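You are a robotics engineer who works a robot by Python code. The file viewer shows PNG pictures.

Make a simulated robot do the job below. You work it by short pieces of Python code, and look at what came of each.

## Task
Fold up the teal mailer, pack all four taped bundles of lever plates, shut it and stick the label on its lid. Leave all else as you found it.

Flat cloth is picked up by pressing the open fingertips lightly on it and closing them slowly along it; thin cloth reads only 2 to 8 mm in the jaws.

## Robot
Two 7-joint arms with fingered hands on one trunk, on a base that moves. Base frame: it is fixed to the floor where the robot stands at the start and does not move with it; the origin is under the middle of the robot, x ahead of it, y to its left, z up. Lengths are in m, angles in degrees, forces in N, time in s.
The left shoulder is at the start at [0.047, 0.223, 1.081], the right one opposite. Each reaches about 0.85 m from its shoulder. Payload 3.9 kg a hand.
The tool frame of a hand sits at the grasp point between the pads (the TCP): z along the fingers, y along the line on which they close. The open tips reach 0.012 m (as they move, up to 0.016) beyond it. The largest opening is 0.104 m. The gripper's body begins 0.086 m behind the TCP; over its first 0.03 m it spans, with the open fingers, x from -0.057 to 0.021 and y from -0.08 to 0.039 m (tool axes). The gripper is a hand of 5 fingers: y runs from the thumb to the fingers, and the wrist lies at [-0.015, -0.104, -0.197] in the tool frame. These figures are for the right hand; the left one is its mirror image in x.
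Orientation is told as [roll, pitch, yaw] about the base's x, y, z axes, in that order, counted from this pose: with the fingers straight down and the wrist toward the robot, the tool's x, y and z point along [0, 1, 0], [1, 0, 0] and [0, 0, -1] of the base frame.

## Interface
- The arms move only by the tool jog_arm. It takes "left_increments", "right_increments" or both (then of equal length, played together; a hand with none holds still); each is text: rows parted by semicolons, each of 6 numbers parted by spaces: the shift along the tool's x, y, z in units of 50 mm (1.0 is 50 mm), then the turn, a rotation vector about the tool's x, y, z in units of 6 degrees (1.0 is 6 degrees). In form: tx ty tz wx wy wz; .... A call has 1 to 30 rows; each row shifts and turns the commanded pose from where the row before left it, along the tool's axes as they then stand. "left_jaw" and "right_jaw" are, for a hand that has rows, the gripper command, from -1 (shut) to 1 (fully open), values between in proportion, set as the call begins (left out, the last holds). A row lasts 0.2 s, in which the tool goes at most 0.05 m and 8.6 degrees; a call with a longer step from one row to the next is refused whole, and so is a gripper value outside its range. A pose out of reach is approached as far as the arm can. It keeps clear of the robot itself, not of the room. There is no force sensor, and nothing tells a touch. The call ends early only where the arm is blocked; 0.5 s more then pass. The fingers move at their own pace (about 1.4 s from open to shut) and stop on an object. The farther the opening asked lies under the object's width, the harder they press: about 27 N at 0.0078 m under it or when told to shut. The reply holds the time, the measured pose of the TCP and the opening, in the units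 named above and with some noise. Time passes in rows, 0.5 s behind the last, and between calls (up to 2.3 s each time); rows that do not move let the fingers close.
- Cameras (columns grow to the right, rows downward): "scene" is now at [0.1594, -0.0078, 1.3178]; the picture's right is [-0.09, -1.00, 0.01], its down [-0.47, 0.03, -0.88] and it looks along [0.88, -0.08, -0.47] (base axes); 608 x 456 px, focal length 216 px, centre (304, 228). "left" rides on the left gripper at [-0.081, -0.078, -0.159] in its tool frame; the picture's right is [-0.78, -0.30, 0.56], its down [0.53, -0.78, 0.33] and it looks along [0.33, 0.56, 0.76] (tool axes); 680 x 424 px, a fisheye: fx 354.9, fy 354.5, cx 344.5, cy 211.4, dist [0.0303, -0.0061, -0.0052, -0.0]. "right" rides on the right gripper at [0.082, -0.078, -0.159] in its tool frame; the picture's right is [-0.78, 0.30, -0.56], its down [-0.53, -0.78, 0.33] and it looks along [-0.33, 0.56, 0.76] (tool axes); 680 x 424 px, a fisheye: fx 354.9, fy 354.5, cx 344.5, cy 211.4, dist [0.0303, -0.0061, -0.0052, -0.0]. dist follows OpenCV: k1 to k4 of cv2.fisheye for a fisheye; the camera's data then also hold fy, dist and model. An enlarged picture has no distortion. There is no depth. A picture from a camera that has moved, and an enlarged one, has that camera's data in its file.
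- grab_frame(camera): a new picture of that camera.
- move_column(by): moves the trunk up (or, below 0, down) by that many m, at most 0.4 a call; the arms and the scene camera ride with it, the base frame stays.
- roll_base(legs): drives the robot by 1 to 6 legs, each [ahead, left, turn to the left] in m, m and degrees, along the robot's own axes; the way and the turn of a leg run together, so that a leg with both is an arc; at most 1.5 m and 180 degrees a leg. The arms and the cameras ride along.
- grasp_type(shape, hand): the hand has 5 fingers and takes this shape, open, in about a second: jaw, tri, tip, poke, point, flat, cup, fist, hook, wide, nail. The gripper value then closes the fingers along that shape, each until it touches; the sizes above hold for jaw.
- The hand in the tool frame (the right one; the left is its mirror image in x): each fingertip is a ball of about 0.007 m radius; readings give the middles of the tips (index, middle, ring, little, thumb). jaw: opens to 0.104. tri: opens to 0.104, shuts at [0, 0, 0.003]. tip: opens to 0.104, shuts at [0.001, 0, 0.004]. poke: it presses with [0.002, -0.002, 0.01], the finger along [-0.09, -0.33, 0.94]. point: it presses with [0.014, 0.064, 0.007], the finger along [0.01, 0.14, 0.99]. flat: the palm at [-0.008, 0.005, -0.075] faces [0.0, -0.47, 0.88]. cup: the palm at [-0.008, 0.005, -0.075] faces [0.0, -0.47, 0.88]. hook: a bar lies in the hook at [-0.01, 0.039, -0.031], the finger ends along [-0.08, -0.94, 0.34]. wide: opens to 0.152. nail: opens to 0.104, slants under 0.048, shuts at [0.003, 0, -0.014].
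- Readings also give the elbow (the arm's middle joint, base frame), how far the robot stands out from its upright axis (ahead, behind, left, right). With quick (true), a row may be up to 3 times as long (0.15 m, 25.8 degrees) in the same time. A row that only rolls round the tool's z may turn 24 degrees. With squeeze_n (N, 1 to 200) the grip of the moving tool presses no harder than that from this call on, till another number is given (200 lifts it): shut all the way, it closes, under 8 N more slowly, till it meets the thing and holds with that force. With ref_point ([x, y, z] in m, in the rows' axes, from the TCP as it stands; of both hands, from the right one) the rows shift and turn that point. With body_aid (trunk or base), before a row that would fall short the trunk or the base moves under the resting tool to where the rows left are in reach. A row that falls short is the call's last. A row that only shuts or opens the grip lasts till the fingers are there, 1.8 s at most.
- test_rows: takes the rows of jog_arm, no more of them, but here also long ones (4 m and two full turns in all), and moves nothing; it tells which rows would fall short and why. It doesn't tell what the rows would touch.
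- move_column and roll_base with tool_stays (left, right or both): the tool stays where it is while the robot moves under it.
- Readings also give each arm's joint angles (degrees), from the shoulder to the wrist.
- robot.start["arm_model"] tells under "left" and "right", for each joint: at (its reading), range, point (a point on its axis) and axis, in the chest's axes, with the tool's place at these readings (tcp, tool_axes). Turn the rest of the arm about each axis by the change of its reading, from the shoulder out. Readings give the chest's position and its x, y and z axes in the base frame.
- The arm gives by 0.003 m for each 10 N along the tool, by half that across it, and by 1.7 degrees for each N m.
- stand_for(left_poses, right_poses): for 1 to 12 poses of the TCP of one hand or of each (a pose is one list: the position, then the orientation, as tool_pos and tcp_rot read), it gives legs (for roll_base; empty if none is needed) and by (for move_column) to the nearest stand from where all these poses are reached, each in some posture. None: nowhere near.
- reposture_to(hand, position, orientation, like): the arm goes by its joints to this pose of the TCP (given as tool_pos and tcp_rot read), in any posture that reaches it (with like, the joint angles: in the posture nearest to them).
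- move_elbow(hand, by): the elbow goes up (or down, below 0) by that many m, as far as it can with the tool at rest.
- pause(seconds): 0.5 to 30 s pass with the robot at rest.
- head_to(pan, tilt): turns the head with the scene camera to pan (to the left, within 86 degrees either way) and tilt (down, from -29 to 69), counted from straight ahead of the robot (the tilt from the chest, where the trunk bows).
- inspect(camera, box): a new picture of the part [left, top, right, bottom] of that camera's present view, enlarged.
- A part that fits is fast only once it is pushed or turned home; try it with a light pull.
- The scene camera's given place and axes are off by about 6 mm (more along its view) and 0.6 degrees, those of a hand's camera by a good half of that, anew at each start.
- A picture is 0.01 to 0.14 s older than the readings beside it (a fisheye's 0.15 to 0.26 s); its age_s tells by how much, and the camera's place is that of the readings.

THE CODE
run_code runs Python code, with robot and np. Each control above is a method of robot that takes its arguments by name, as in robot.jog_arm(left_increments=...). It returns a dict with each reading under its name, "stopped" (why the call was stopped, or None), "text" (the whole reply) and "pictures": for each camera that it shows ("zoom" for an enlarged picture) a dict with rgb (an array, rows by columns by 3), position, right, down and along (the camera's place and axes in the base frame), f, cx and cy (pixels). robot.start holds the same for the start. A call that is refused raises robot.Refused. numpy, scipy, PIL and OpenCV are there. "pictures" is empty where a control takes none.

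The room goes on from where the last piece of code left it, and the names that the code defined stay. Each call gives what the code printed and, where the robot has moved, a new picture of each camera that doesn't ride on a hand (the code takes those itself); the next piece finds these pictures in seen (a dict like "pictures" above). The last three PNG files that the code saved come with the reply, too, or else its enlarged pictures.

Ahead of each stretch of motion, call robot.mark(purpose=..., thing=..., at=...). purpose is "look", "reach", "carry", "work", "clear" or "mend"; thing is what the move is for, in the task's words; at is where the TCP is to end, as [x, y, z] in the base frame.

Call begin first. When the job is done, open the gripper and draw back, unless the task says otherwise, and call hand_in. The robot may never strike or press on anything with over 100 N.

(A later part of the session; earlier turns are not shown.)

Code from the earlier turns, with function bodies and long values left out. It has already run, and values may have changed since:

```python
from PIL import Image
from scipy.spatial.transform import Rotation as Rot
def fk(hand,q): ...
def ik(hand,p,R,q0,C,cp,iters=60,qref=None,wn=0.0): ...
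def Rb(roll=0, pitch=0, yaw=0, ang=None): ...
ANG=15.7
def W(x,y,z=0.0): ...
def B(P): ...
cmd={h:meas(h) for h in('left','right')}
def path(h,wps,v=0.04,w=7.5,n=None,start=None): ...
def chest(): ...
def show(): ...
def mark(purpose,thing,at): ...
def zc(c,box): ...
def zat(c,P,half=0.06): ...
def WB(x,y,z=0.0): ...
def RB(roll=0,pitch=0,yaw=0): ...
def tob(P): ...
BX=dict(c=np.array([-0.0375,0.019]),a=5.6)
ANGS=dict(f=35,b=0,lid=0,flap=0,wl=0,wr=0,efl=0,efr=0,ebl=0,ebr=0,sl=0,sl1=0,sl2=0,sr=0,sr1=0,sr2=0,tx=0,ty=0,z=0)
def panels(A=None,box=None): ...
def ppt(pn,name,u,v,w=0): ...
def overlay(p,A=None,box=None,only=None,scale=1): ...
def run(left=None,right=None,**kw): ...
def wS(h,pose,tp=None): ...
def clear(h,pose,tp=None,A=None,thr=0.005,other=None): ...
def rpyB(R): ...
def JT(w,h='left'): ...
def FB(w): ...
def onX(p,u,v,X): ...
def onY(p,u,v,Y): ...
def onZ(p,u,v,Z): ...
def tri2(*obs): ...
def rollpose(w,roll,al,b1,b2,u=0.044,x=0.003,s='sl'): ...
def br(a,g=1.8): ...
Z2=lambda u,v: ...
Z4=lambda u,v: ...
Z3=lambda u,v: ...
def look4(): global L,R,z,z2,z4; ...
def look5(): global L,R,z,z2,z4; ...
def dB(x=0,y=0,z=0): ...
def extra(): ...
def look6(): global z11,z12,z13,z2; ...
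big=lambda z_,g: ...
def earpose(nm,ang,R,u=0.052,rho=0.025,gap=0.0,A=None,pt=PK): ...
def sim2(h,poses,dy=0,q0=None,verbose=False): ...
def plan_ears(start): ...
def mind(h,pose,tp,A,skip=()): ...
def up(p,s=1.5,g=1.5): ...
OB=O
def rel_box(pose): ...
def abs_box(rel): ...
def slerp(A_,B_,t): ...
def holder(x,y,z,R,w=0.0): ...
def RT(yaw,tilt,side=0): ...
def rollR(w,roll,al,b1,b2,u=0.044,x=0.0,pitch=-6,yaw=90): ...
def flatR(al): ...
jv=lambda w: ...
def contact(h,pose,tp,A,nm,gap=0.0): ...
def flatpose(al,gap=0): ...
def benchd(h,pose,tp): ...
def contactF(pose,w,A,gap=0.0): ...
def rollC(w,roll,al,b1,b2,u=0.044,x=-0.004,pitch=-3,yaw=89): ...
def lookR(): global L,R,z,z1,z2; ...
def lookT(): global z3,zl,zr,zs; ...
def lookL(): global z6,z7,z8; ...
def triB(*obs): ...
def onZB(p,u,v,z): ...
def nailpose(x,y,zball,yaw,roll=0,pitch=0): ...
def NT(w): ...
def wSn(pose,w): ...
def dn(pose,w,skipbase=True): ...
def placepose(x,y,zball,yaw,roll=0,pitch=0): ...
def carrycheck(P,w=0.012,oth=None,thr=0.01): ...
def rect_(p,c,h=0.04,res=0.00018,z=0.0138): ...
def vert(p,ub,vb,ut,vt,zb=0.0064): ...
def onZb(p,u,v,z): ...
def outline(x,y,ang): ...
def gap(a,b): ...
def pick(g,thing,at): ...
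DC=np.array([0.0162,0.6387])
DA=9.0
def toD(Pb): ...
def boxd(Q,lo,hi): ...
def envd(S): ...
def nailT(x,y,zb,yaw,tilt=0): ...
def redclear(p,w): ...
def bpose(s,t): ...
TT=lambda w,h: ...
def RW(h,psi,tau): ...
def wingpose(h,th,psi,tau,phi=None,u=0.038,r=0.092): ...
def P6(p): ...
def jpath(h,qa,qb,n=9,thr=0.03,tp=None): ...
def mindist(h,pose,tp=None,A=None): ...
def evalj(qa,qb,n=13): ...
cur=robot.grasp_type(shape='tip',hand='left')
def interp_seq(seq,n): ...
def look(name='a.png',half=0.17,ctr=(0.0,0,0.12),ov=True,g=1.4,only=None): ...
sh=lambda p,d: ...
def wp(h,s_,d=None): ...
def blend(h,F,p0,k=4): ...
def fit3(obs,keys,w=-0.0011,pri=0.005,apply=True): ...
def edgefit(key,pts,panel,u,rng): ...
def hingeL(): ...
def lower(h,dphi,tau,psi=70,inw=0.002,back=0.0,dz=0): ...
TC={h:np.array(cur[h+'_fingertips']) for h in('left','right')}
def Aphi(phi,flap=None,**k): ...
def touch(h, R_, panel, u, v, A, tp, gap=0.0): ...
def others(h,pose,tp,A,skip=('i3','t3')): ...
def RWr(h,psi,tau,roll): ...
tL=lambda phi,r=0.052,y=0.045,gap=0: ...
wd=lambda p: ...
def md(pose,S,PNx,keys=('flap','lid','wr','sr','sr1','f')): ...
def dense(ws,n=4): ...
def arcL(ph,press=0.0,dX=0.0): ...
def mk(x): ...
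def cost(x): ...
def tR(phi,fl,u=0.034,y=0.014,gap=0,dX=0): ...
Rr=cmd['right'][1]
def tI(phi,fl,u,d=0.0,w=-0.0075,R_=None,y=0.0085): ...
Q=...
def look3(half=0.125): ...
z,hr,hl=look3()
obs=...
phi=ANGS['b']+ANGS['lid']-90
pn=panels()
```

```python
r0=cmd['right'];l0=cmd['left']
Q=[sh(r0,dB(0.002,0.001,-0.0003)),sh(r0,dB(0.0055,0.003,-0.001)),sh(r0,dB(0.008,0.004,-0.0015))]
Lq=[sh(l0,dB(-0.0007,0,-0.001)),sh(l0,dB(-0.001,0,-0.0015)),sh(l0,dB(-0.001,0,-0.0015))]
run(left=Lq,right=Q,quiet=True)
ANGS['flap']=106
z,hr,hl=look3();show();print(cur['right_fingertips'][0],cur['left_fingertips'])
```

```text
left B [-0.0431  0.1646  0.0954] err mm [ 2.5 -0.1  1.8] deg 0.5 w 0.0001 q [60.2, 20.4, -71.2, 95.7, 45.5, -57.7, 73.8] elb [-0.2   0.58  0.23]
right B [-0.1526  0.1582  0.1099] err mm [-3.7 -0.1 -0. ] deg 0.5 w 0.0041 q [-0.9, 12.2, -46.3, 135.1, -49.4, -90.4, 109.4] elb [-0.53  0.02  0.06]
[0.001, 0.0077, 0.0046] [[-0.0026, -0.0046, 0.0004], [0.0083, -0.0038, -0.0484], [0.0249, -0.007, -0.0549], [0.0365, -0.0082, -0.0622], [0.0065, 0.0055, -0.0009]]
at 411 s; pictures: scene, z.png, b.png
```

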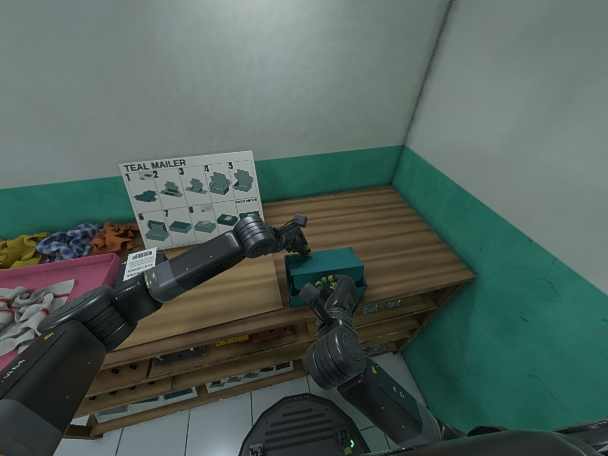

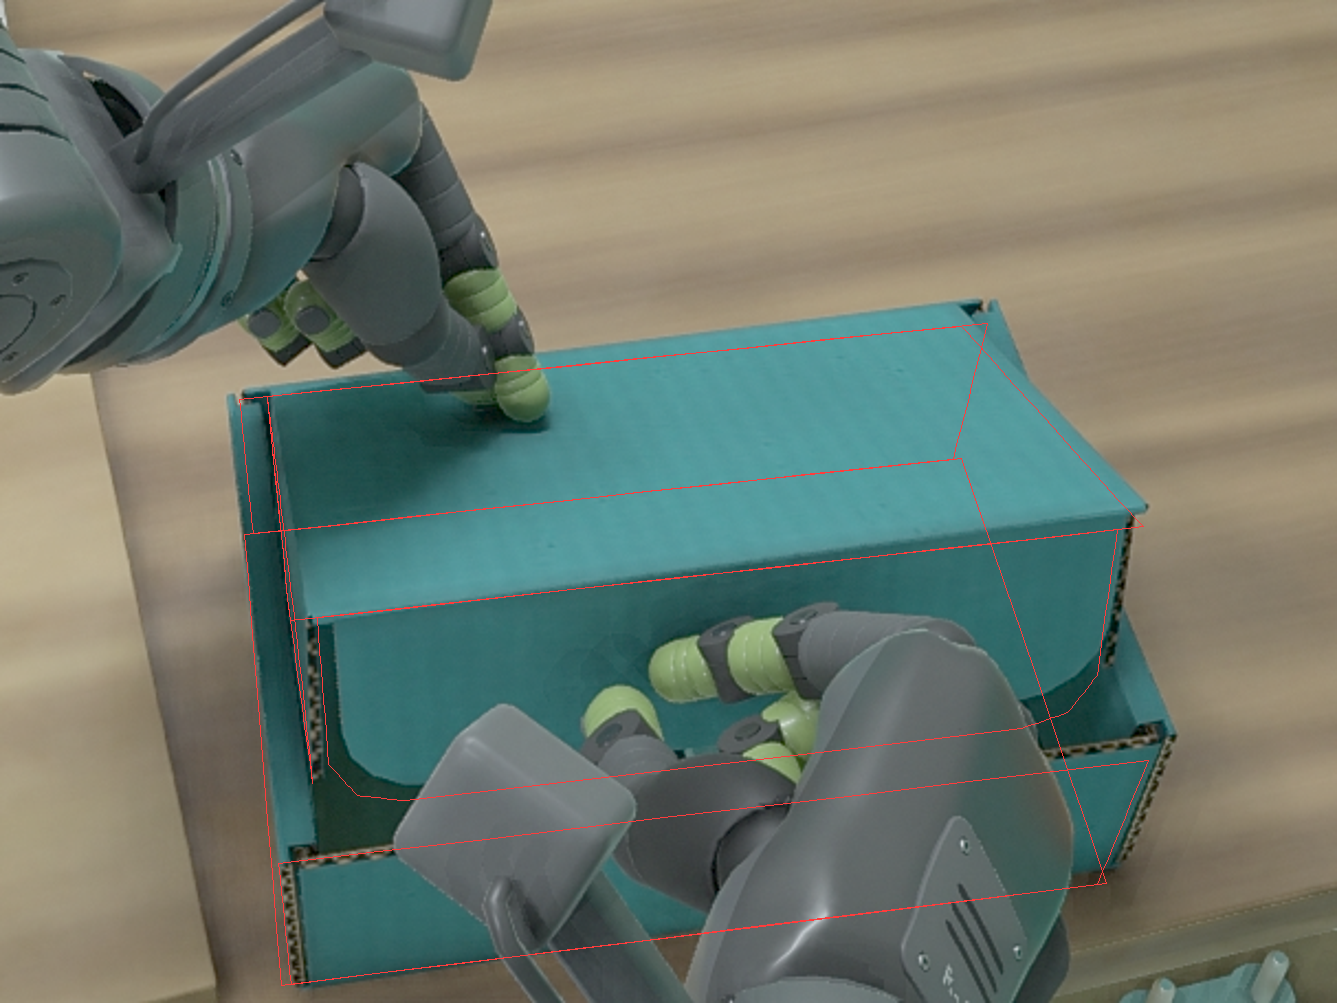

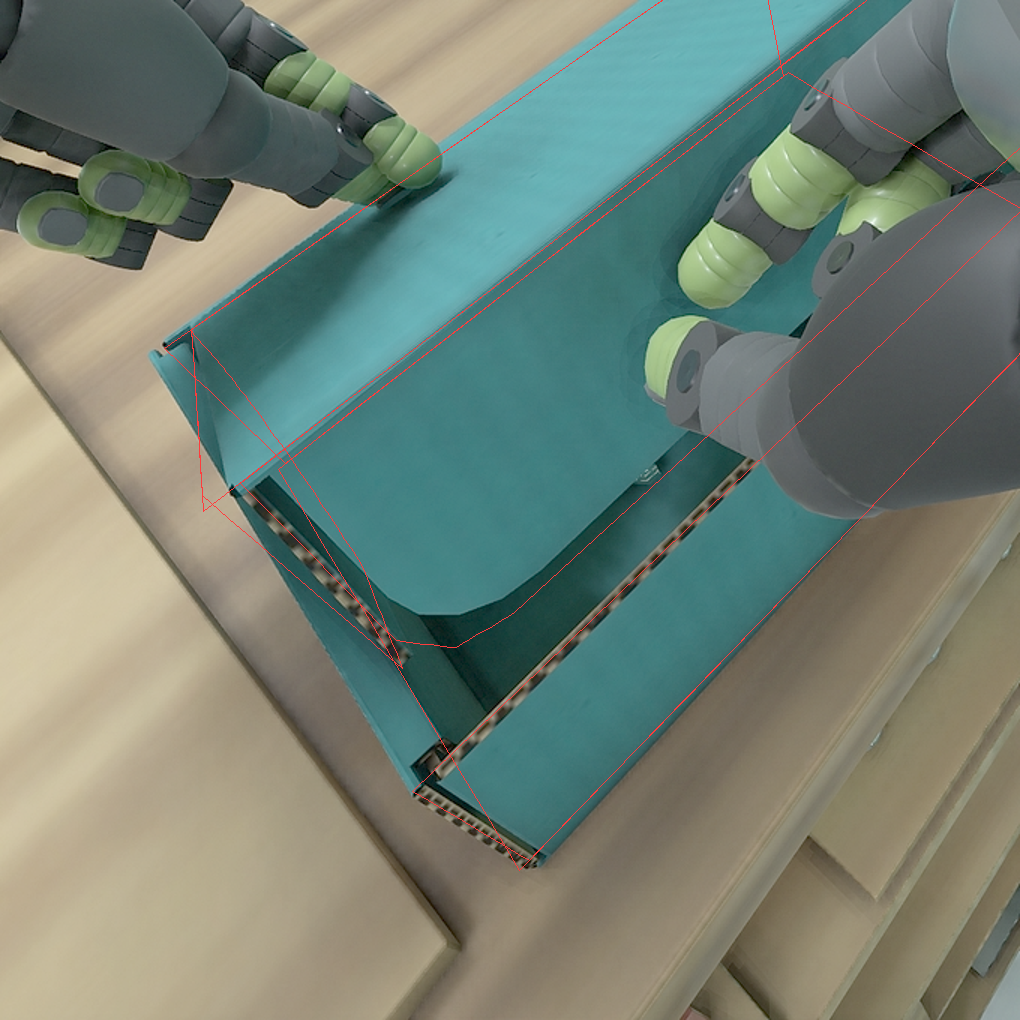

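```python
obs=OB(z,2.2,[(309,619,'lid',0.133,0.097),(1146,509,'lid',0.133,-0.097),(243,394,'b',0.0645,0.1045),(981,303,'b',0.0645,-0.1045),(299,861,'f',0.0645,-0.1045),(1158,738,'f',0.0645,0.1045),(308,985,'f',-0.001,-0.1045),(415,784,'flap',0.0595,0.068),(317,777,'wl',0.055,-0.108),(1108,663,'wr',0.055,0.108)])
obs+=OB(hr,1.5,[(233,492,'lid',0.133,0.097),(167,346,'b',0.0645,0.1045),(438,777,'f',0.0645,-0.1045),(405,660,'wl',0.055,-0.108),(465,614,'flap',0.0595,0.074)])
fit3(obs,['lid','b','flap','wl','f'],pri=0.05);phi=ANGS['b']+ANGS['lid']-90;print(BX,phi)
pn=panels()
for h,nm in(('left','lid'),('right','flap')):
    T=np.linalg.inv(pn[nm][0]);print(h,[(T@np.r_[p_,1])[:3].round(4) for p_ in (np.array(cur[h+'_fingertips'])[[0,4]]@cmd[h][1].T+cmd[h][0])],tob(cmd[h][0]))
print('tip',tob(ppt(pn,'flap',0.0595,0,-0.0022)),'wall',tob(ppt(pn,'f',0.0645,0.03,0)),'hinge',tob(hingeL()[0]))
H0,HA=hingeL();base={h:cmd[h] for h in cmd};ball={'left':cmd['left'][0]+cmd['left'][1]@np.array(cur['left_fingertips'][4]),'right':cmd['right'][0]+cmd['right'][1]@np.array(cur['right_fingertips'][0])}
def arc(h,dphi,d=(0,0,0)):
    P=H0+Rot.from_rotvec(HA*np.radians(dphi)).as_matrix()@(ball[h]-H0);return (base[h][0]+P-ball[h]+dB(*d),base[h][1])
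TC['right']=np.array(cur['right_fingertips']);TC['left']=np.array(cur['left_fingertips'])
for dp in(0,4,8,10,12):
    print(dp,tob(arc('right',dp)[0]).round(3),clear('right',arc('right',dp),TC['right'],Aphi(phi+dp),thr=0.008),tob(ppt(panels({**ANGS,**Aphi(phi+dp)}),'flap',0.0595,0,-0.0022)).round(3),clear('left',arc('left',dp),TC['left'],Aphi(phi+dp),thr=0.006))
```

```text
shift [ 3.  -1.4  1.3] {'lid': 59.906, 'b': 90.896, 'flap': 111.906, 'wl': 91.983, 'f': 88.654} res [2.2 0.7 1.6 0.8 2.  1.5 1.5 5.6 0.9 2.4 2.3 1.7 2.  0.5 9.6]
{'c': array([-0.0866,  0.133 ]), 'a': np.float64(-5.016567310121948)} 60.80198765994382
left [array([ 0.0437,  0.0336, -0.0081]), array([ 0.0317,  0.04  , -0.0093])] [0.0382 0.0351 0.0936]
right [array([ 0.0239,  0.0148, -0.0052]), array([ 0.0268,  0.0291, -0.0151])] [-0.0642  0.0197  0.1099]
tip [-0.0583 -0.      0.0728] wall [-0.07   -0.03    0.0667] hinge [ 0.0675 -0.      0.0667]
0 [-0.064  0.02   0.11 ] ['flap-i3 -4', 'flap-t3 6'] [-0.058  0.     0.073] ['lid-i3 -1', 'lid-t3 0']
4 [-0.067  0.02   0.101] ['flap-i3 -4', 'flap-t3 6'] [-0.058  0.     0.064] ['lid-i3 -0', 'lid-t3 0']
8 [-0.069  0.02   0.092] ['flap-i3 -4', 'flap-i2 6'] [-0.058 -0.     0.055] ['lid-t3 0', 'lid-i3 1']
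10 [-0.07   0.02   0.088] ['flap-i3 -4', 'flap-i2 5'] [-0.057  0.     0.051] ['lid-t3 0', 'lid-i3 1']
12 [-0.07   0.02   0.083] ['f-t3 7', 'flap-i3 -4', 'flap-i2 4'] [-0.057  0.     0.047] ['lid-t3 0', 'lid-i3 1']
at 411 s; pictures: none, as the robot has not moved
```

```python
st=[(1.5,0),(4.5,0),(7.5,-0.0005),(10,-0.0015),(11.5,-0.002)]
Q=[arc('right',dp,(dx,0,0)) for dp,dx in st];Lq=[arc('left',dp,(0,0,-0.001*min(1,dp/5))) for dp,dx in st]
mark('work','lid of the teal mailer',Q[-1][0])
run(left=Lq,right=Q,quiet=True)
ANGS.update(Aphi(phi+11.5,108))
z,hr,hl=look3();show();print(cur['right_fingertips'][0],cur['left_fingertips'])
```

```text
left B [-0.0469  0.1648  0.0897] err mm [ 2.8 -0.2  2.2] deg 0.5 w 0.0001 q [59.5, 20.5, -71.4, 96.2, 44.7, -57.5, 74.3] elb [-0.2   0.58  0.22]
right B [-0.1573  0.1585  0.0859] err mm [-0.6 -0.5  1.6] deg 0.4 w 0.0048 q [-4.0, 14.0, -46.7, 132.7, -50.8, -86.6, 114.0] elb [-0.54  0.    0.06]
[0.0005, 0.0088, 0.0038] [[-0.0032, -0.0044, 0.0004], [0.0083, -0.0038, -0.0484], [0.0249, -0.007, -0.0549], [0.0365, -0.0082, -0.0622], [0.0065, 0.0055, -0.0009]]
at 413 s; pictures: scene, z.png, b.png
```

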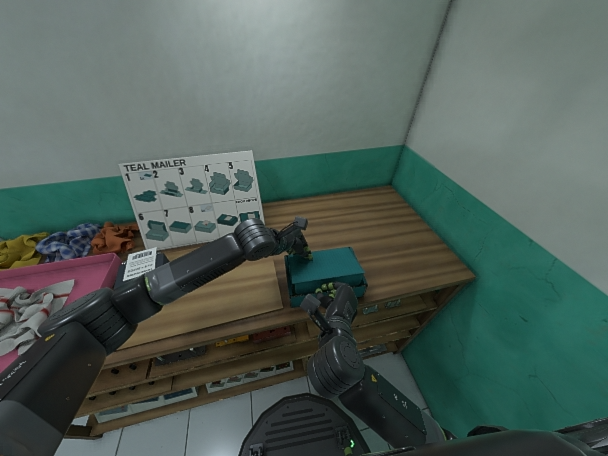

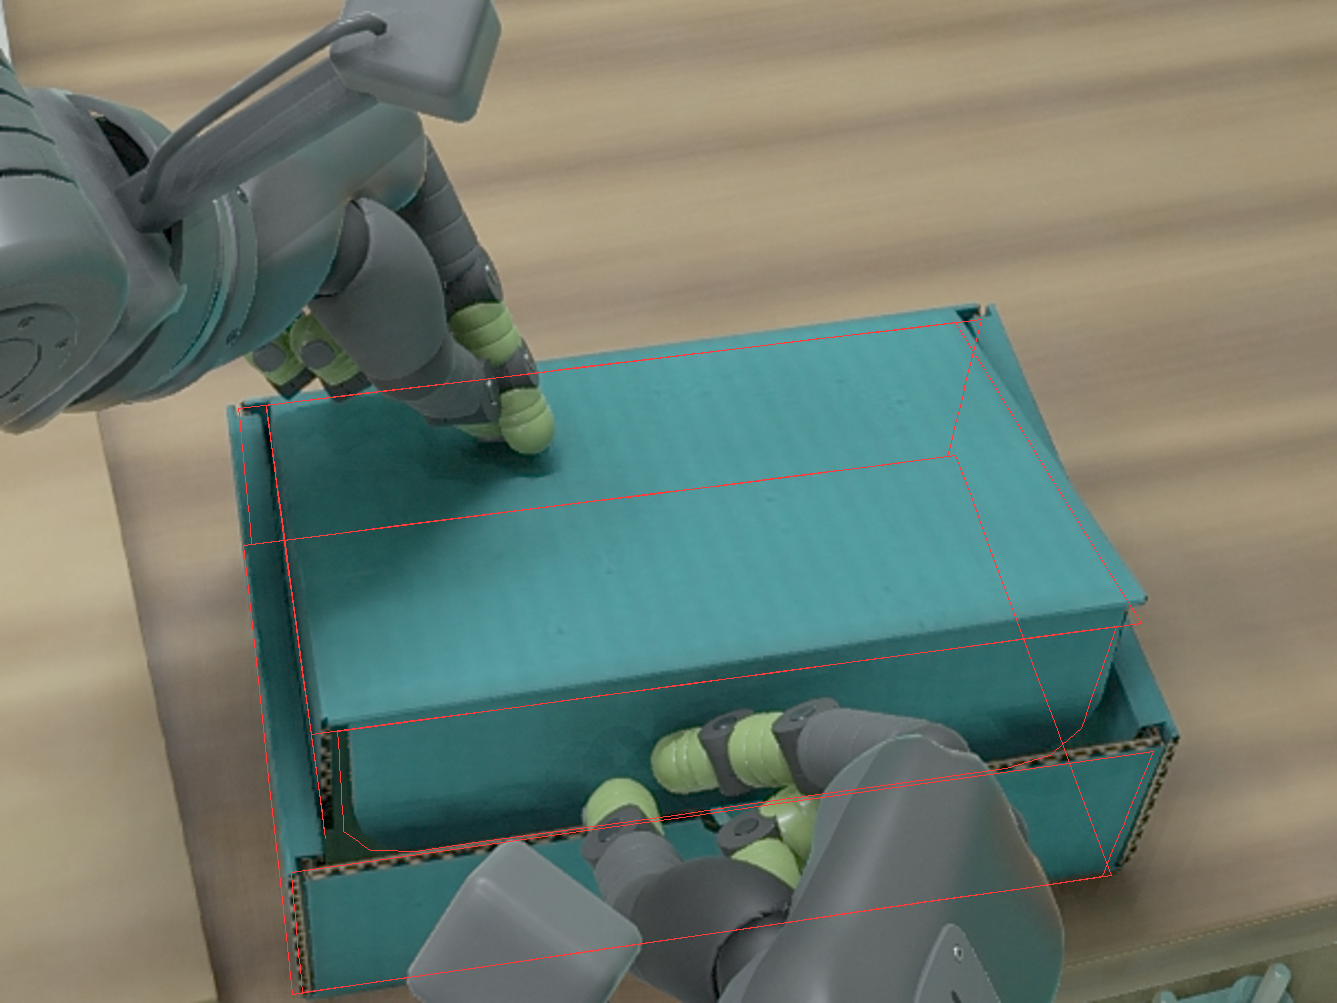

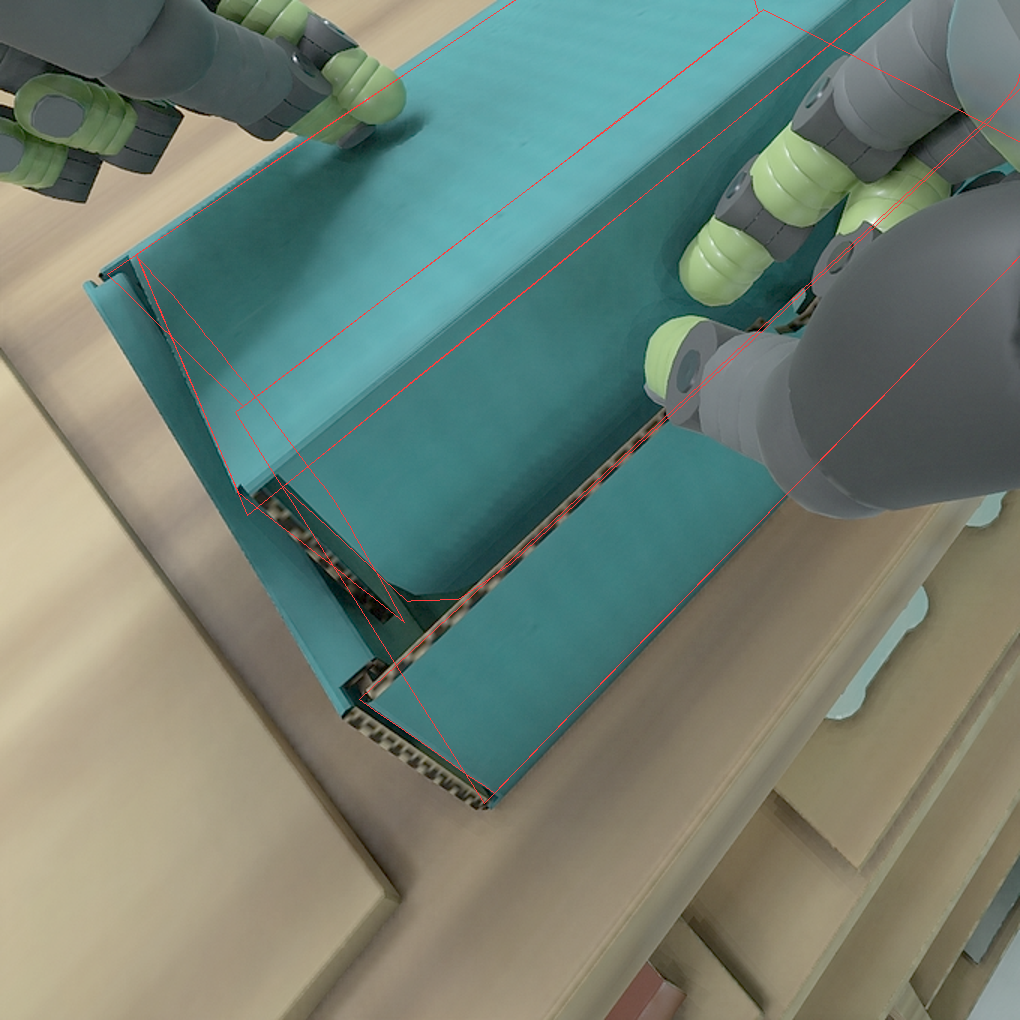

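```python
BX['c']=B(WB(0.002,0))[:2];BX['a']+=0.7;ANGS.update(Aphi(70.5,104));TC['right']=np.array(cur['right_fingertips'])
Rp=RWr('right',60,46,10)
def tP(phi,r=0.116,gap=0,R_=None,y=-0.005):
    R_=Rp if R_ is None else R_
    T=panels({**ANGS,**Aphi(phi)})['lid'][0];n=-T[:3,2];P=(T@np.array([r,y,-0.0022,1]))[:3]
    b=TC['right'][[0,4]]@R_.T;m=b.mean(0)
    return (P-m+n*(0.007+gap+m@n-(b@n).min()),R_)
r0=cmd['right']
a1=sh(r0,dB(-0.008,0,0.002));a2=(r0[0]+dB(-0.013,-0.004,0.022),slerp(r0[1],Rp,0.4));a3=(r0[0]+dB(0.0,-0.012,0.043),slerp(r0[1],Rp,0.8))
Q=[sh(r0,dB(-0.003,0,0))]+path('right',[a1,a2,a3,tP(70,gap=0.007)],v=[0.008,0.016,0.016,0.014],start=sh(r0,dB(-0.003,0,0)))
for p_ in Q: print(tob(p_[0]).round(3),round(float(wd(p_)),3),clear('right',p_,TC['right'],thr=0.006,other=wS('left',cmd['left'])))
Q2=[tP(71),tP(75),tP(80),tP(85),tP(89),tP(91,gap=-0.001),tP(91.5,gap=-0.0015)]
print([tob(p_[0]).round(3) for p_ in Q2],clear('right',Q2[-1],TC['right'],Aphi(91,90),thr=0.01,other=wS('left',cmd['left'])))
run(right=Q+Q2,test=True)
```

```text
[-0.077  0.021  0.084] 0.293 ['flap-i3 -0']
[-0.081  0.021  0.085] 0.29 ['flap-i3 4']
[-0.085  0.019  0.096] 0.276 []
[-0.086  0.015  0.111] 0.259 []
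[-0.078  0.011  0.125] 0.25 []
[-0.068  0.006  0.127] 0.251 []
[-0.057  0.001  0.127] 0.256 ['lid-t3 4', 'flap-t3 6']
[-0.044 -0.004  0.127] 0.263 ['lid-t3 6']
[-0.037 -0.007  0.127] 0.267 []
[array([-0.04 , -0.007,  0.118]), array([-0.043, -0.007,  0.11 ]), array([-0.047, -0.007,  0.1  ]), array([-0.049, -0.007,  0.09 ]), array([-0.05 , -0.007,  0.081]), array([-0.05 , -0.007,  0.076]), array([-0.05 , -0.007,  0.075])] ['f-t3 6', 'lid-t3 -3', 'lid-i3 -1', 'flap-t3 6']
right n 16 end q [ -1.  21. -38. 133. -34. -81. 104.] maxerr 0.0002 q6min -93.0 elbow Y min -0.035 z min 0.064
every row is in reach
right fingertips at the last pose, as now bent (base frame): [[0.595, 0.135, 0.876], [0.554, 0.114, 0.904], [0.541, 0.103, 0.898], [0.532, 0.094, 0.896], [0.58, 0.146, 0.873]]
at 415 s; pictures: scene
```

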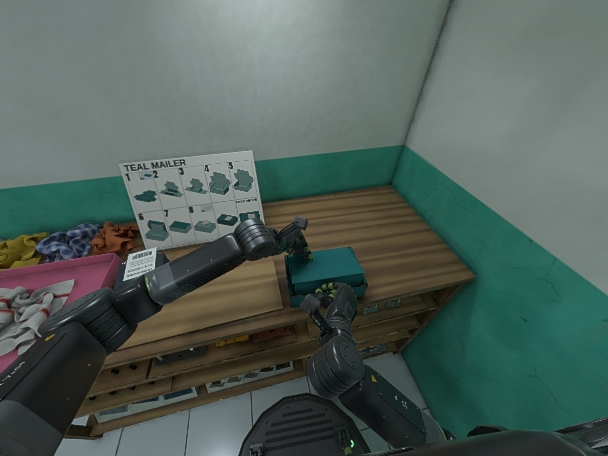

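```python
a2=(r0[0]+dB(-0.013,-0.004,0.025),slerp(r0[1],Rp,0.4));a3=(r0[0]+dB(0.002,-0.012,0.050),slerp(r0[1],Rp,0.8))
Q=[sh(r0,dB(-0.003,0,0))]+path('right',[a1,a2,a3,tP(70,gap=0.009)],v=[0.008,0.018,0.018,0.016],start=sh(r0,dB(-0.003,0,0)))
Q2=[tP(70.5,0.116),tP(75,0.114),tP(80,0.112),tP(85,0.111),tP(89,0.11),tP(91,0.11,gap=-0.001),tP(91.5,0.11,gap=-0.0015)]
l0=cmd['left'];Lq=[sh(l0,dB(0,0,-0.001))]+[sh(l0,dB(0,0,-0.0015))]*(len(Q)+1)+[sh(l0,dB(0,0.003,0.003)),sh(l0,dB(0,0.012,0.014)),sh(l0,dB(0,0.024,0.026)),sh(l0,dB(0,0.03,0.032))]
mark('work','lid of the teal mailer',Q2[-1][0])
run(left=Lq,right=Q+Q2,quiet=True)
ANGS.update(Aphi(91,88))
z,hr,hl=look3();show();print(extra())
```

```text
left B [-0.0475  0.1944  0.1171] err mm [-0.1 -0.5 -2.4] deg 0.3 w 0.0001 q [61.0, 25.6, -69.0, 101.5, 49.0, -60.2, 73.1] elb [-0.21  0.61  0.24]
right B [-0.1281  0.1297  0.0762] err mm [1.4 0.1 1.5] deg 0.2 w 0.0049 q [-0.8, 19.9, -37.5, 132.9, -33.5, -81.2, 103.2] elb [-0.53 -0.03  0.07]
['time_s: 419.6']
at 420 s; pictures: scene, z.png, b.png
```

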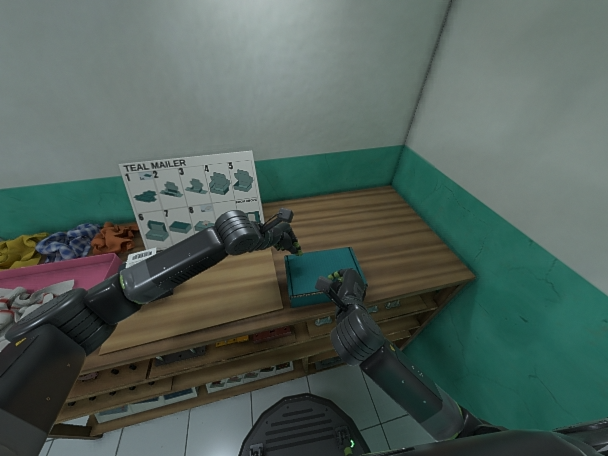

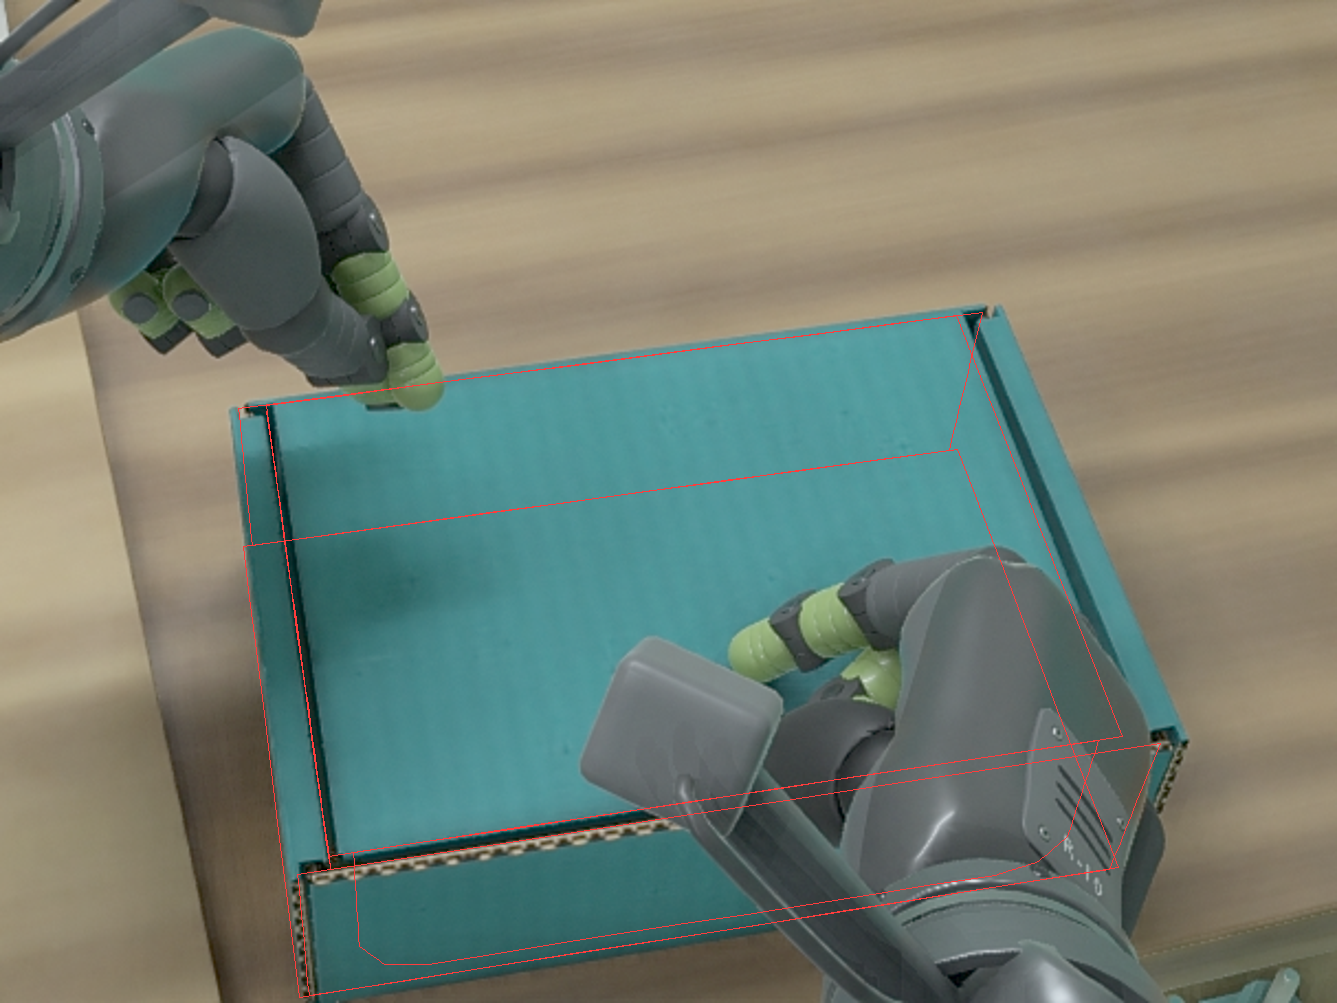

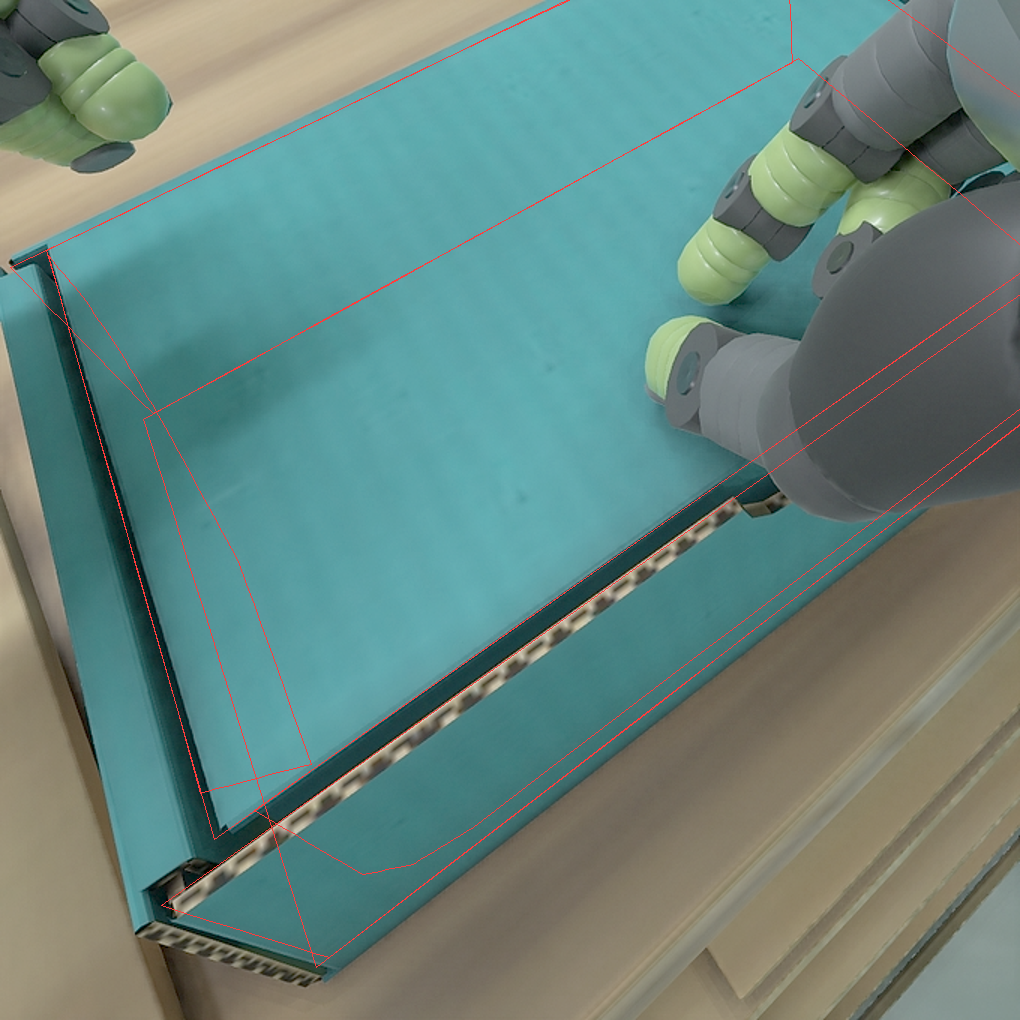

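```python
r0=cmd['right']
Q=[sh(r0,dB(0,0,0.003)),sh(r0,dB(0,-0.001,0.009)),sh(r0,dB(0.002,-0.006,0.02)),sh(r0,dB(0.005,-0.016,0.03)),sh(r0,dB(0.006,-0.02,0.033))]
mark('clear','lid of the teal mailer',Q[-1][0])
run(right=Q,quiet=True)
z,hr,hl=look3();show();print(extra())
zd=zat('scene',W(0.04,0.64,0.07),0.09);Image.fromarray(up(zd,2,1.2)).save('a.png')
```

```text
left B [-0.0473  0.1942  0.1174] err mm [ 0.2 -0.7 -2.1] deg 0.3 w 0.0001 q [61.0, 25.6, -68.9, 101.4, 49.1, -60.2, 73.1] elb [-0.21  0.61  0.24]
right B [-0.1235  0.1095  0.1066] err mm [ 1.5  0.3 -1.1] deg 0.3 w 0.0047 q [2.2, 21.5, -34.1, 137.2, -27.7, -85.5, 99.3] elb [-0.51 -0.04  0.08]
['time_s: 421.6']
at 424 s; pictures: scene, z.png, b.png, a.png
```

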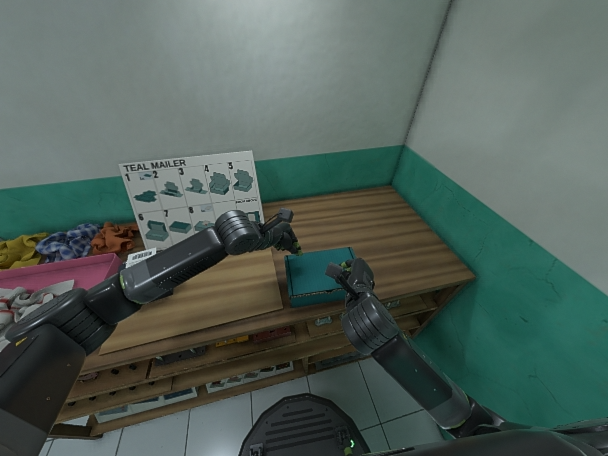

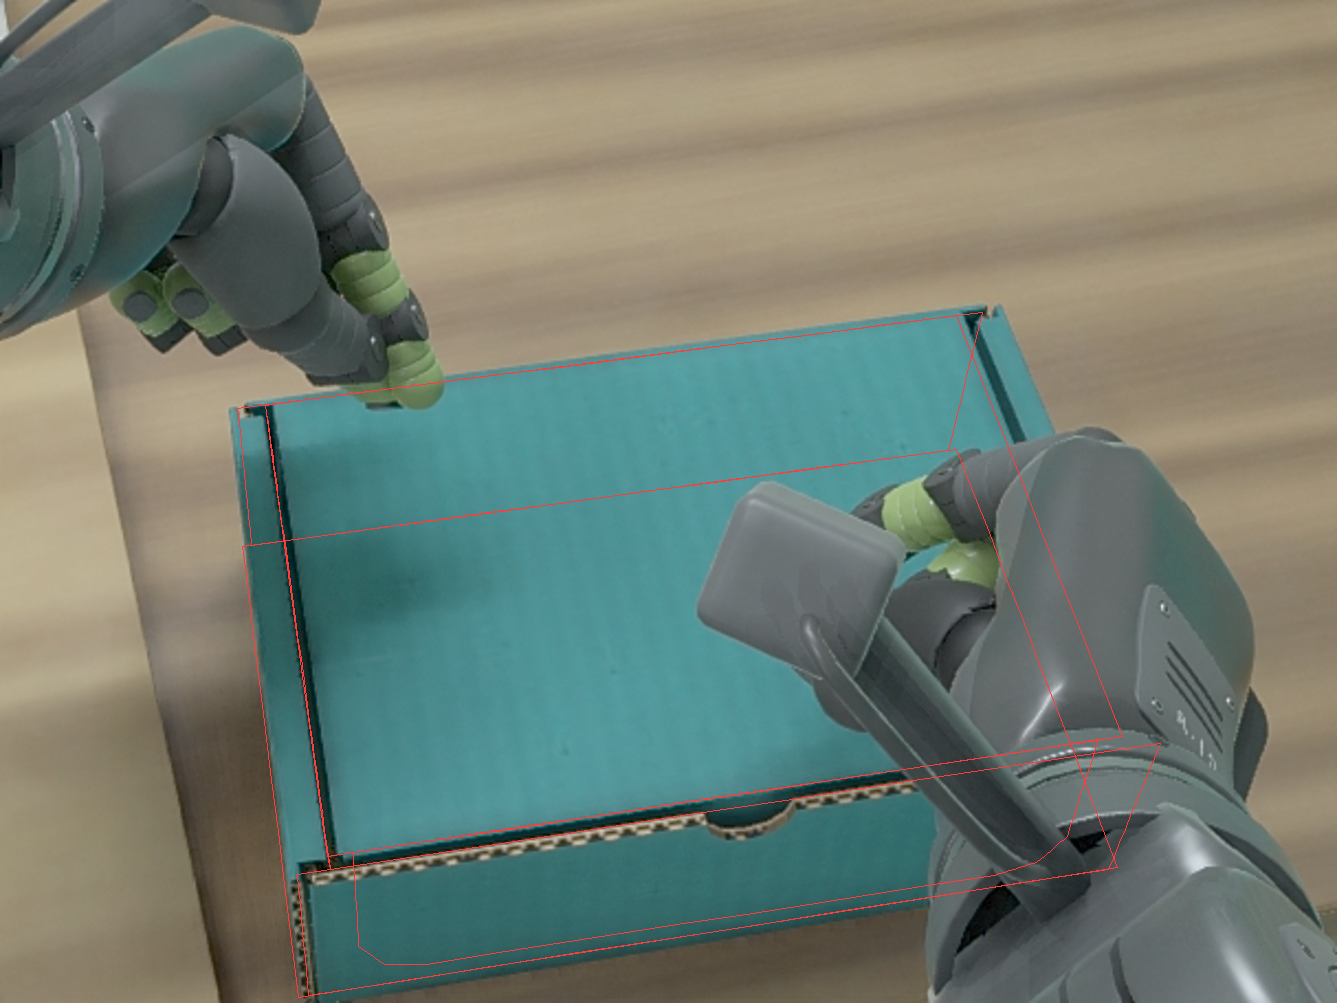

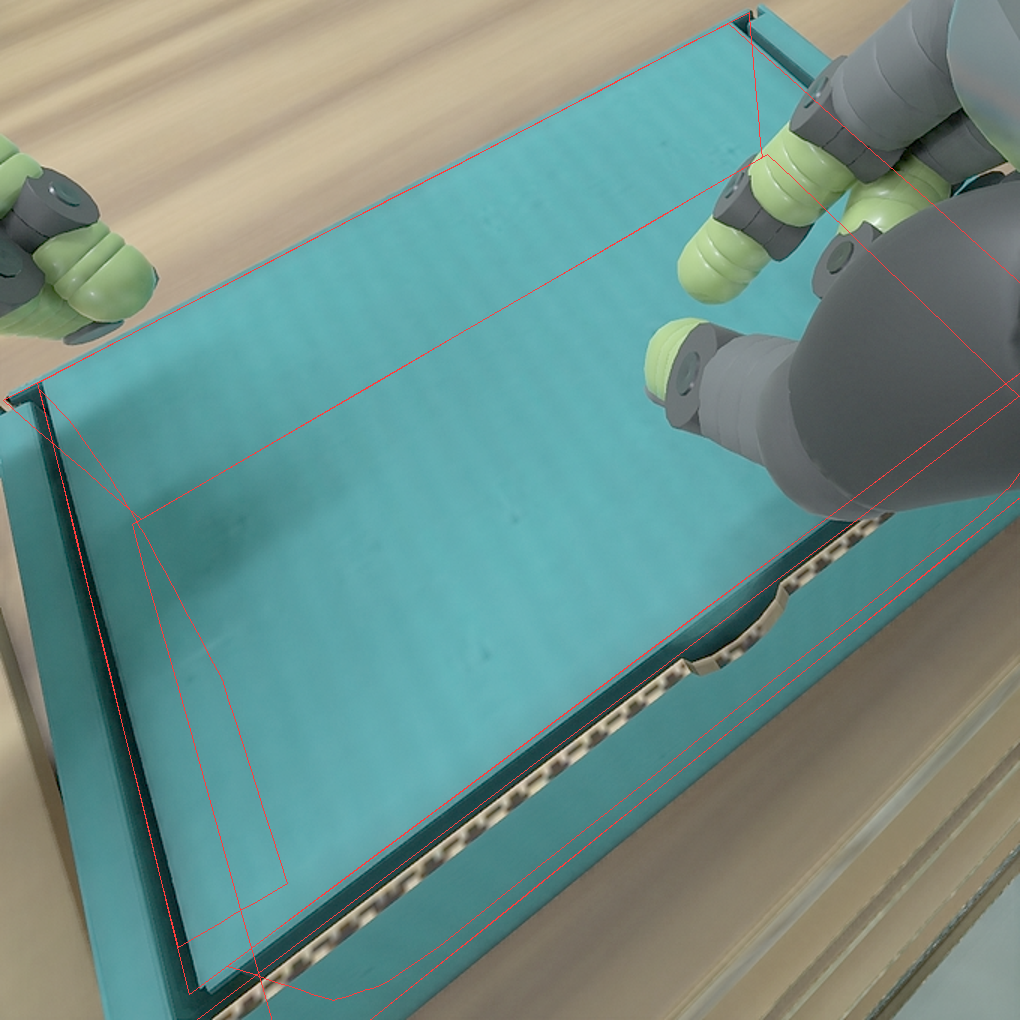

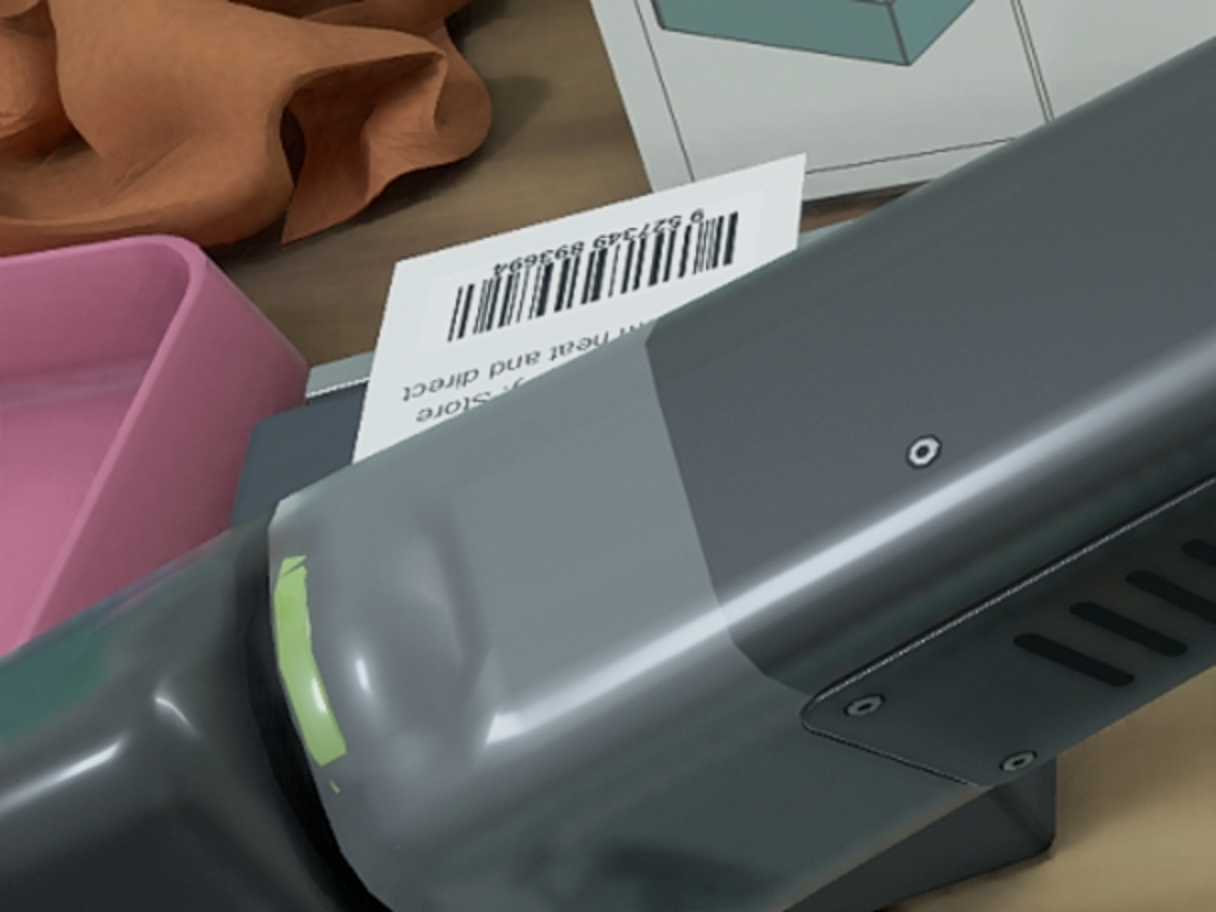

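```python
def WD(x,y,z):
    c_,s_=np.cos(np.radians(DA)),np.sin(np.radians(DA));return W(DC[0]+c_*x-s_*y,DC[1]+s_*x+c_*y,z)
def RD(roll=0,pitch=0,yaw=90): return Rb(roll,pitch,yaw,ang=ANG+DA)
R_=RD(20,0);print([ (B(W(0,0,0)+R_[:,i])).round(2) for i in range(3)])
C,cp=chest();u_,_,vt_=np.linalg.svd(C);C=u_@vt_
tt,T_,P_,A_=fk('left',cur['left_joint angles']);SHL=C@P_[1]+cp;print(B(SHL),cur.keys())
WL=np.array([0.015,-0.104,-0.197]);wdl=lambda p:np.linalg.norm(p[0]+p[1]@WL-SHL)
TO=TT(0.104,'left')
for nm,p_ in(('edge',(WD(0.074,0,0.083),RD(0,0))),('edge p-15',(WD(0.074,0,0.083),RD(0,-15))),('edge p-25',(WD(0.074,0,0.083),RD(0,-25))),('look',(WD(0.055,-0.075,0.15),RD(20,-10))),('face',(WD(0.075,-0.025,0.08),RD(60,0))),('face y-10',(WD(0.077,-0.027,0.08),Rot.from_euler('z',-12,degrees=True).as_matrix()@RD(60,0)))):
    q,e,el=ik('left',p_[0],p_[1],cur['left_joint angles'],C,cp,iters=150)
    print(nm,round(wdl(p_),3),q.round(),round(e,4),B(el).round(2),envd(wS('left',p_,TO if 'face' not in nm else TT(0.02,'left'))))
print(cur['text'][-900:])
```

```text
[array([-0.99, -0.16,  0.  ]), array([-0.15,  0.93,  0.34]), array([-0.05,  0.34, -0.94])]
[-0.482   0.5125  0.3859] dict_keys(['stopped', 'text', 'time_s', 'left_tool_pos', 'left_tcp_rot', 'left_gripper_width', 'left_shape', 'left_fingertips', 'left_joint angles', 'left_elbow', 'right_tool_pos', 'right_tcp_rot', 'right_gripper_width', 'right_shape', 'right_fingertips', 'right_joint angles', 'right_elbow', "right joints allow a turn about the tool's z of", 'trunk travel left (down, up)', 'robot x, y, heading', 'stands out', 'chest position', 'chest axes', 'head pan, tilt', 'pictures'])
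edge 0.583 [  71.   31.  -65.   52.   35. -108.  116.] 0.0 [-0.2   0.64  0.29] {'disp': (14, 't3'), 'bar': (8, 'i3'), 'label': (10, 'i3'), 'card': (24, 'cam')}
edge p-15 0.536 [  62.   38.  -58.   71.   26. -106.  129.] 0.0001 [-0.23  0.68  0.26] {'disp': (14, 't3'), 'bar': (9, 't3'), 'label': (11, 'i3'), 'card': (74, 'cam')}
edge p-25 0.509 [  55.   40.  -54.   80.   18. -103.  135.] 0.0001 [-0.25  0.69  0.24] {'disp': (14, 't3'), 'bar': (8, 't3'), 'label': (11, 'i3'), 'card': (85, 't3')}
look 0.56 [  94.   21. -115.   62.   62. -111.  143.] 0.0 [-0.16  0.59  0.39] {'disp': (79, 't3'), 'bar': (79, 'i3'), 'label': (77, 'i3'), 'card': (62, 'cam')}
face 0.675 [  70.   -2. -146.   12.   58. -110.  121.] 0.036 [-0.19  0.46  0.25] {'disp': (14, 't2'), 'bar': (8, 't2'), 'label': (2, 'i3'), 'card': (-37, 'cam')}
face y-10 0.636 [  69.   -1. -140.   13.   46. -105.  122.] 0.0049 [-0.19  0.47  0.24] {'disp': (9, 't2'), 'bar': (5, 't2'), 'label': (2, 'i3'), 'card': (-1, 'cam')}
9], [0.0365, -0.0082, -0.0622], [0.0071, 0.0025, -0.0008]]
left_joint angles: [61.0, 25.6, -68.9, 101.4, 49.1, -60.2, 73.1]
left_elbow: [0.3856, 0.5843, 1.0392]
right_tool_pos: [0.6025, 0.1224, 0.9086]
right_tcp_rot: [43.6, -7.1, -41.6]
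right_gripper_width: 0.0047
right_shape: tip
right_fingertips: [[0.0005, 0.0088, 0.0038], [-0.0093, -0.0039, -0.0472], [-0.0248, -0.0077, -0.0545], [-0.036, -0.0076, -0.0624], [-0.0002, -0.0098, 0.0028]]
right_joint angles: [2.2, 21.5, -34.1, 137.2, -27.7, -85.5, 99.3]
right_elbow: [0.2695, -0.1308, 0.8795]
right joints allow a turn about the tool's z of: [50.0, -360.0]
trunk travel left (down, up): [-0.302, 0.089]
robot x, y, heading: [0.1743, 0.1934, 10.7]
stands out: [0.536, 0.366, 0.417, 0.406]
chest position: [0.1522, 0.1878, 1.1884]
chest axes: [[0.9825, 0.1839, -0.0305], [-0.184, 0.9829, 0.0002], [0.03, 0.0054, 0.9995]]
head pan, tilt: [-8.0, 42.1]
at 424 s; pictures: none, as the robot has not moved
```

```python
Rg=RD(0,-6)
pre=(WD(0.070,0,0.122),Rg);gr=(WD(0.074,0,0.083),Rg)
mid=(W(0.0,0.42,0.155),slerp(cmd['left'][1],Rg,0.55))
PG=path('left',[mid,(WD(0.06,-0.04,0.135),slerp(cmd['left'][1],Rg,0.95)),pre],v=0.045)
for p_ in PG[::2]+[PG[-1]]: print(B(p_[0]).round(3),clear('left',p_,TO,thr=0.012),envd(wS('left',p_,TO)))
run(left=PG+path('left',[gr],start=pre),test=True)
for pitch in(0,8,14):
    p_=(WB(-0.038,-0.022,0.08),RB(0,pitch,-90));q,e,el=ik('left',p_[0],p_[1],[55,20,-60,90,40,-60,-20],C,cp,iters=150);print(pitch,q.round(),e,B(el).round(2),clear('left',p_,TT(0.076,'left'),thr=0.01))
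```

```text
[-0.047  0.207  0.123] [] {'disp': (277, 'wrist'), 'bar': (322, 'palm'), 'label': (332, 'palm'), 'card': (198, 'palm')}
[-0.04   0.256  0.137] [] {'disp': (246, 'palm'), 'bar': (280, 'palm'), 'label': (289, 'palm'), 'card': (181, 'i3')}
[-0.03   0.307  0.147] [] {'disp': (206, 'palm'), 'bar': (243, 'palm'), 'label': (250, 'palm'), 'card': (175, 'i3')}
[-0.017  0.36   0.153] [] {'disp': (173, 'l1'), 'bar': (213, 'palm'), 'label': (219, 'palm'), 'card': (168, 'i3')}
[-0.002  0.415  0.155] [] {'disp': (136, 'i3'), 'bar': (154, 'i3'), 'label': (163, 'i3'), 'card': (162, 'i3')}
[0.02  0.47  0.153] [] {'disp': (85, 'i3'), 'bar': (97, 'i3'), 'label': (104, 'i3'), 'card': (152, 'i3')}
[0.049 0.527 0.147] [] {'disp': (54, 'i3'), 'bar': (55, 'i3'), 'label': (56, 'i3'), 'card': (135, 'i3')}
[0.076 0.591 0.138] [] {'disp': (48, 'i3'), 'bar': (45, 'i3'), 'label': (43, 'i3'), 'card': (88, 'cam')}
[0.085 0.65  0.122] [] {'disp': (38, 't3'), 'bar': (33, 'i3'), 'label': (34, 'i3'), 'card': (58, 'cam')}
[0.085 0.65  0.122] [] {'disp': (38, 't3'), 'bar': (33, 'i3'), 'label': (34, 'i3'), 'card': (58, 'cam')}
left n 18 end q [  68.   35.  -65.   61.   34. -107.  123.] maxerr 0.0000 q6min -114.0 elbow Y min 0.620 z min 0.240
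every row is in reach
left fingertips at the last pose, as now bent (base frame): [[0.665, 0.697, 0.884], [0.65, 0.69, 0.931], [0.636, 0.681, 0.937], [0.626, 0.675, 0.942], [0.653, 0.7, 0.884]]
0 [ 56.   3. -63.  84.  65. -72. -23.] 1.401769085620999e-06 [-0.21  0.49  0.2 ] ['lid-i3 2', 'lid-t3 3']
8 [ 57.   1. -61.  77.  72. -75. -26.] 1.0824137140188782e-05 [-0.21  0.48  0.21] ['lid-i3 3', 'lid-t3 3']
14 [ 58.  -0. -59.  71.  77. -77. -27.] 8.20794778740085e-05 [-0.21  0.47  0.21] ['lid-i3 3', 'lid-t3 3']
at 426 s; pictures: scene
```

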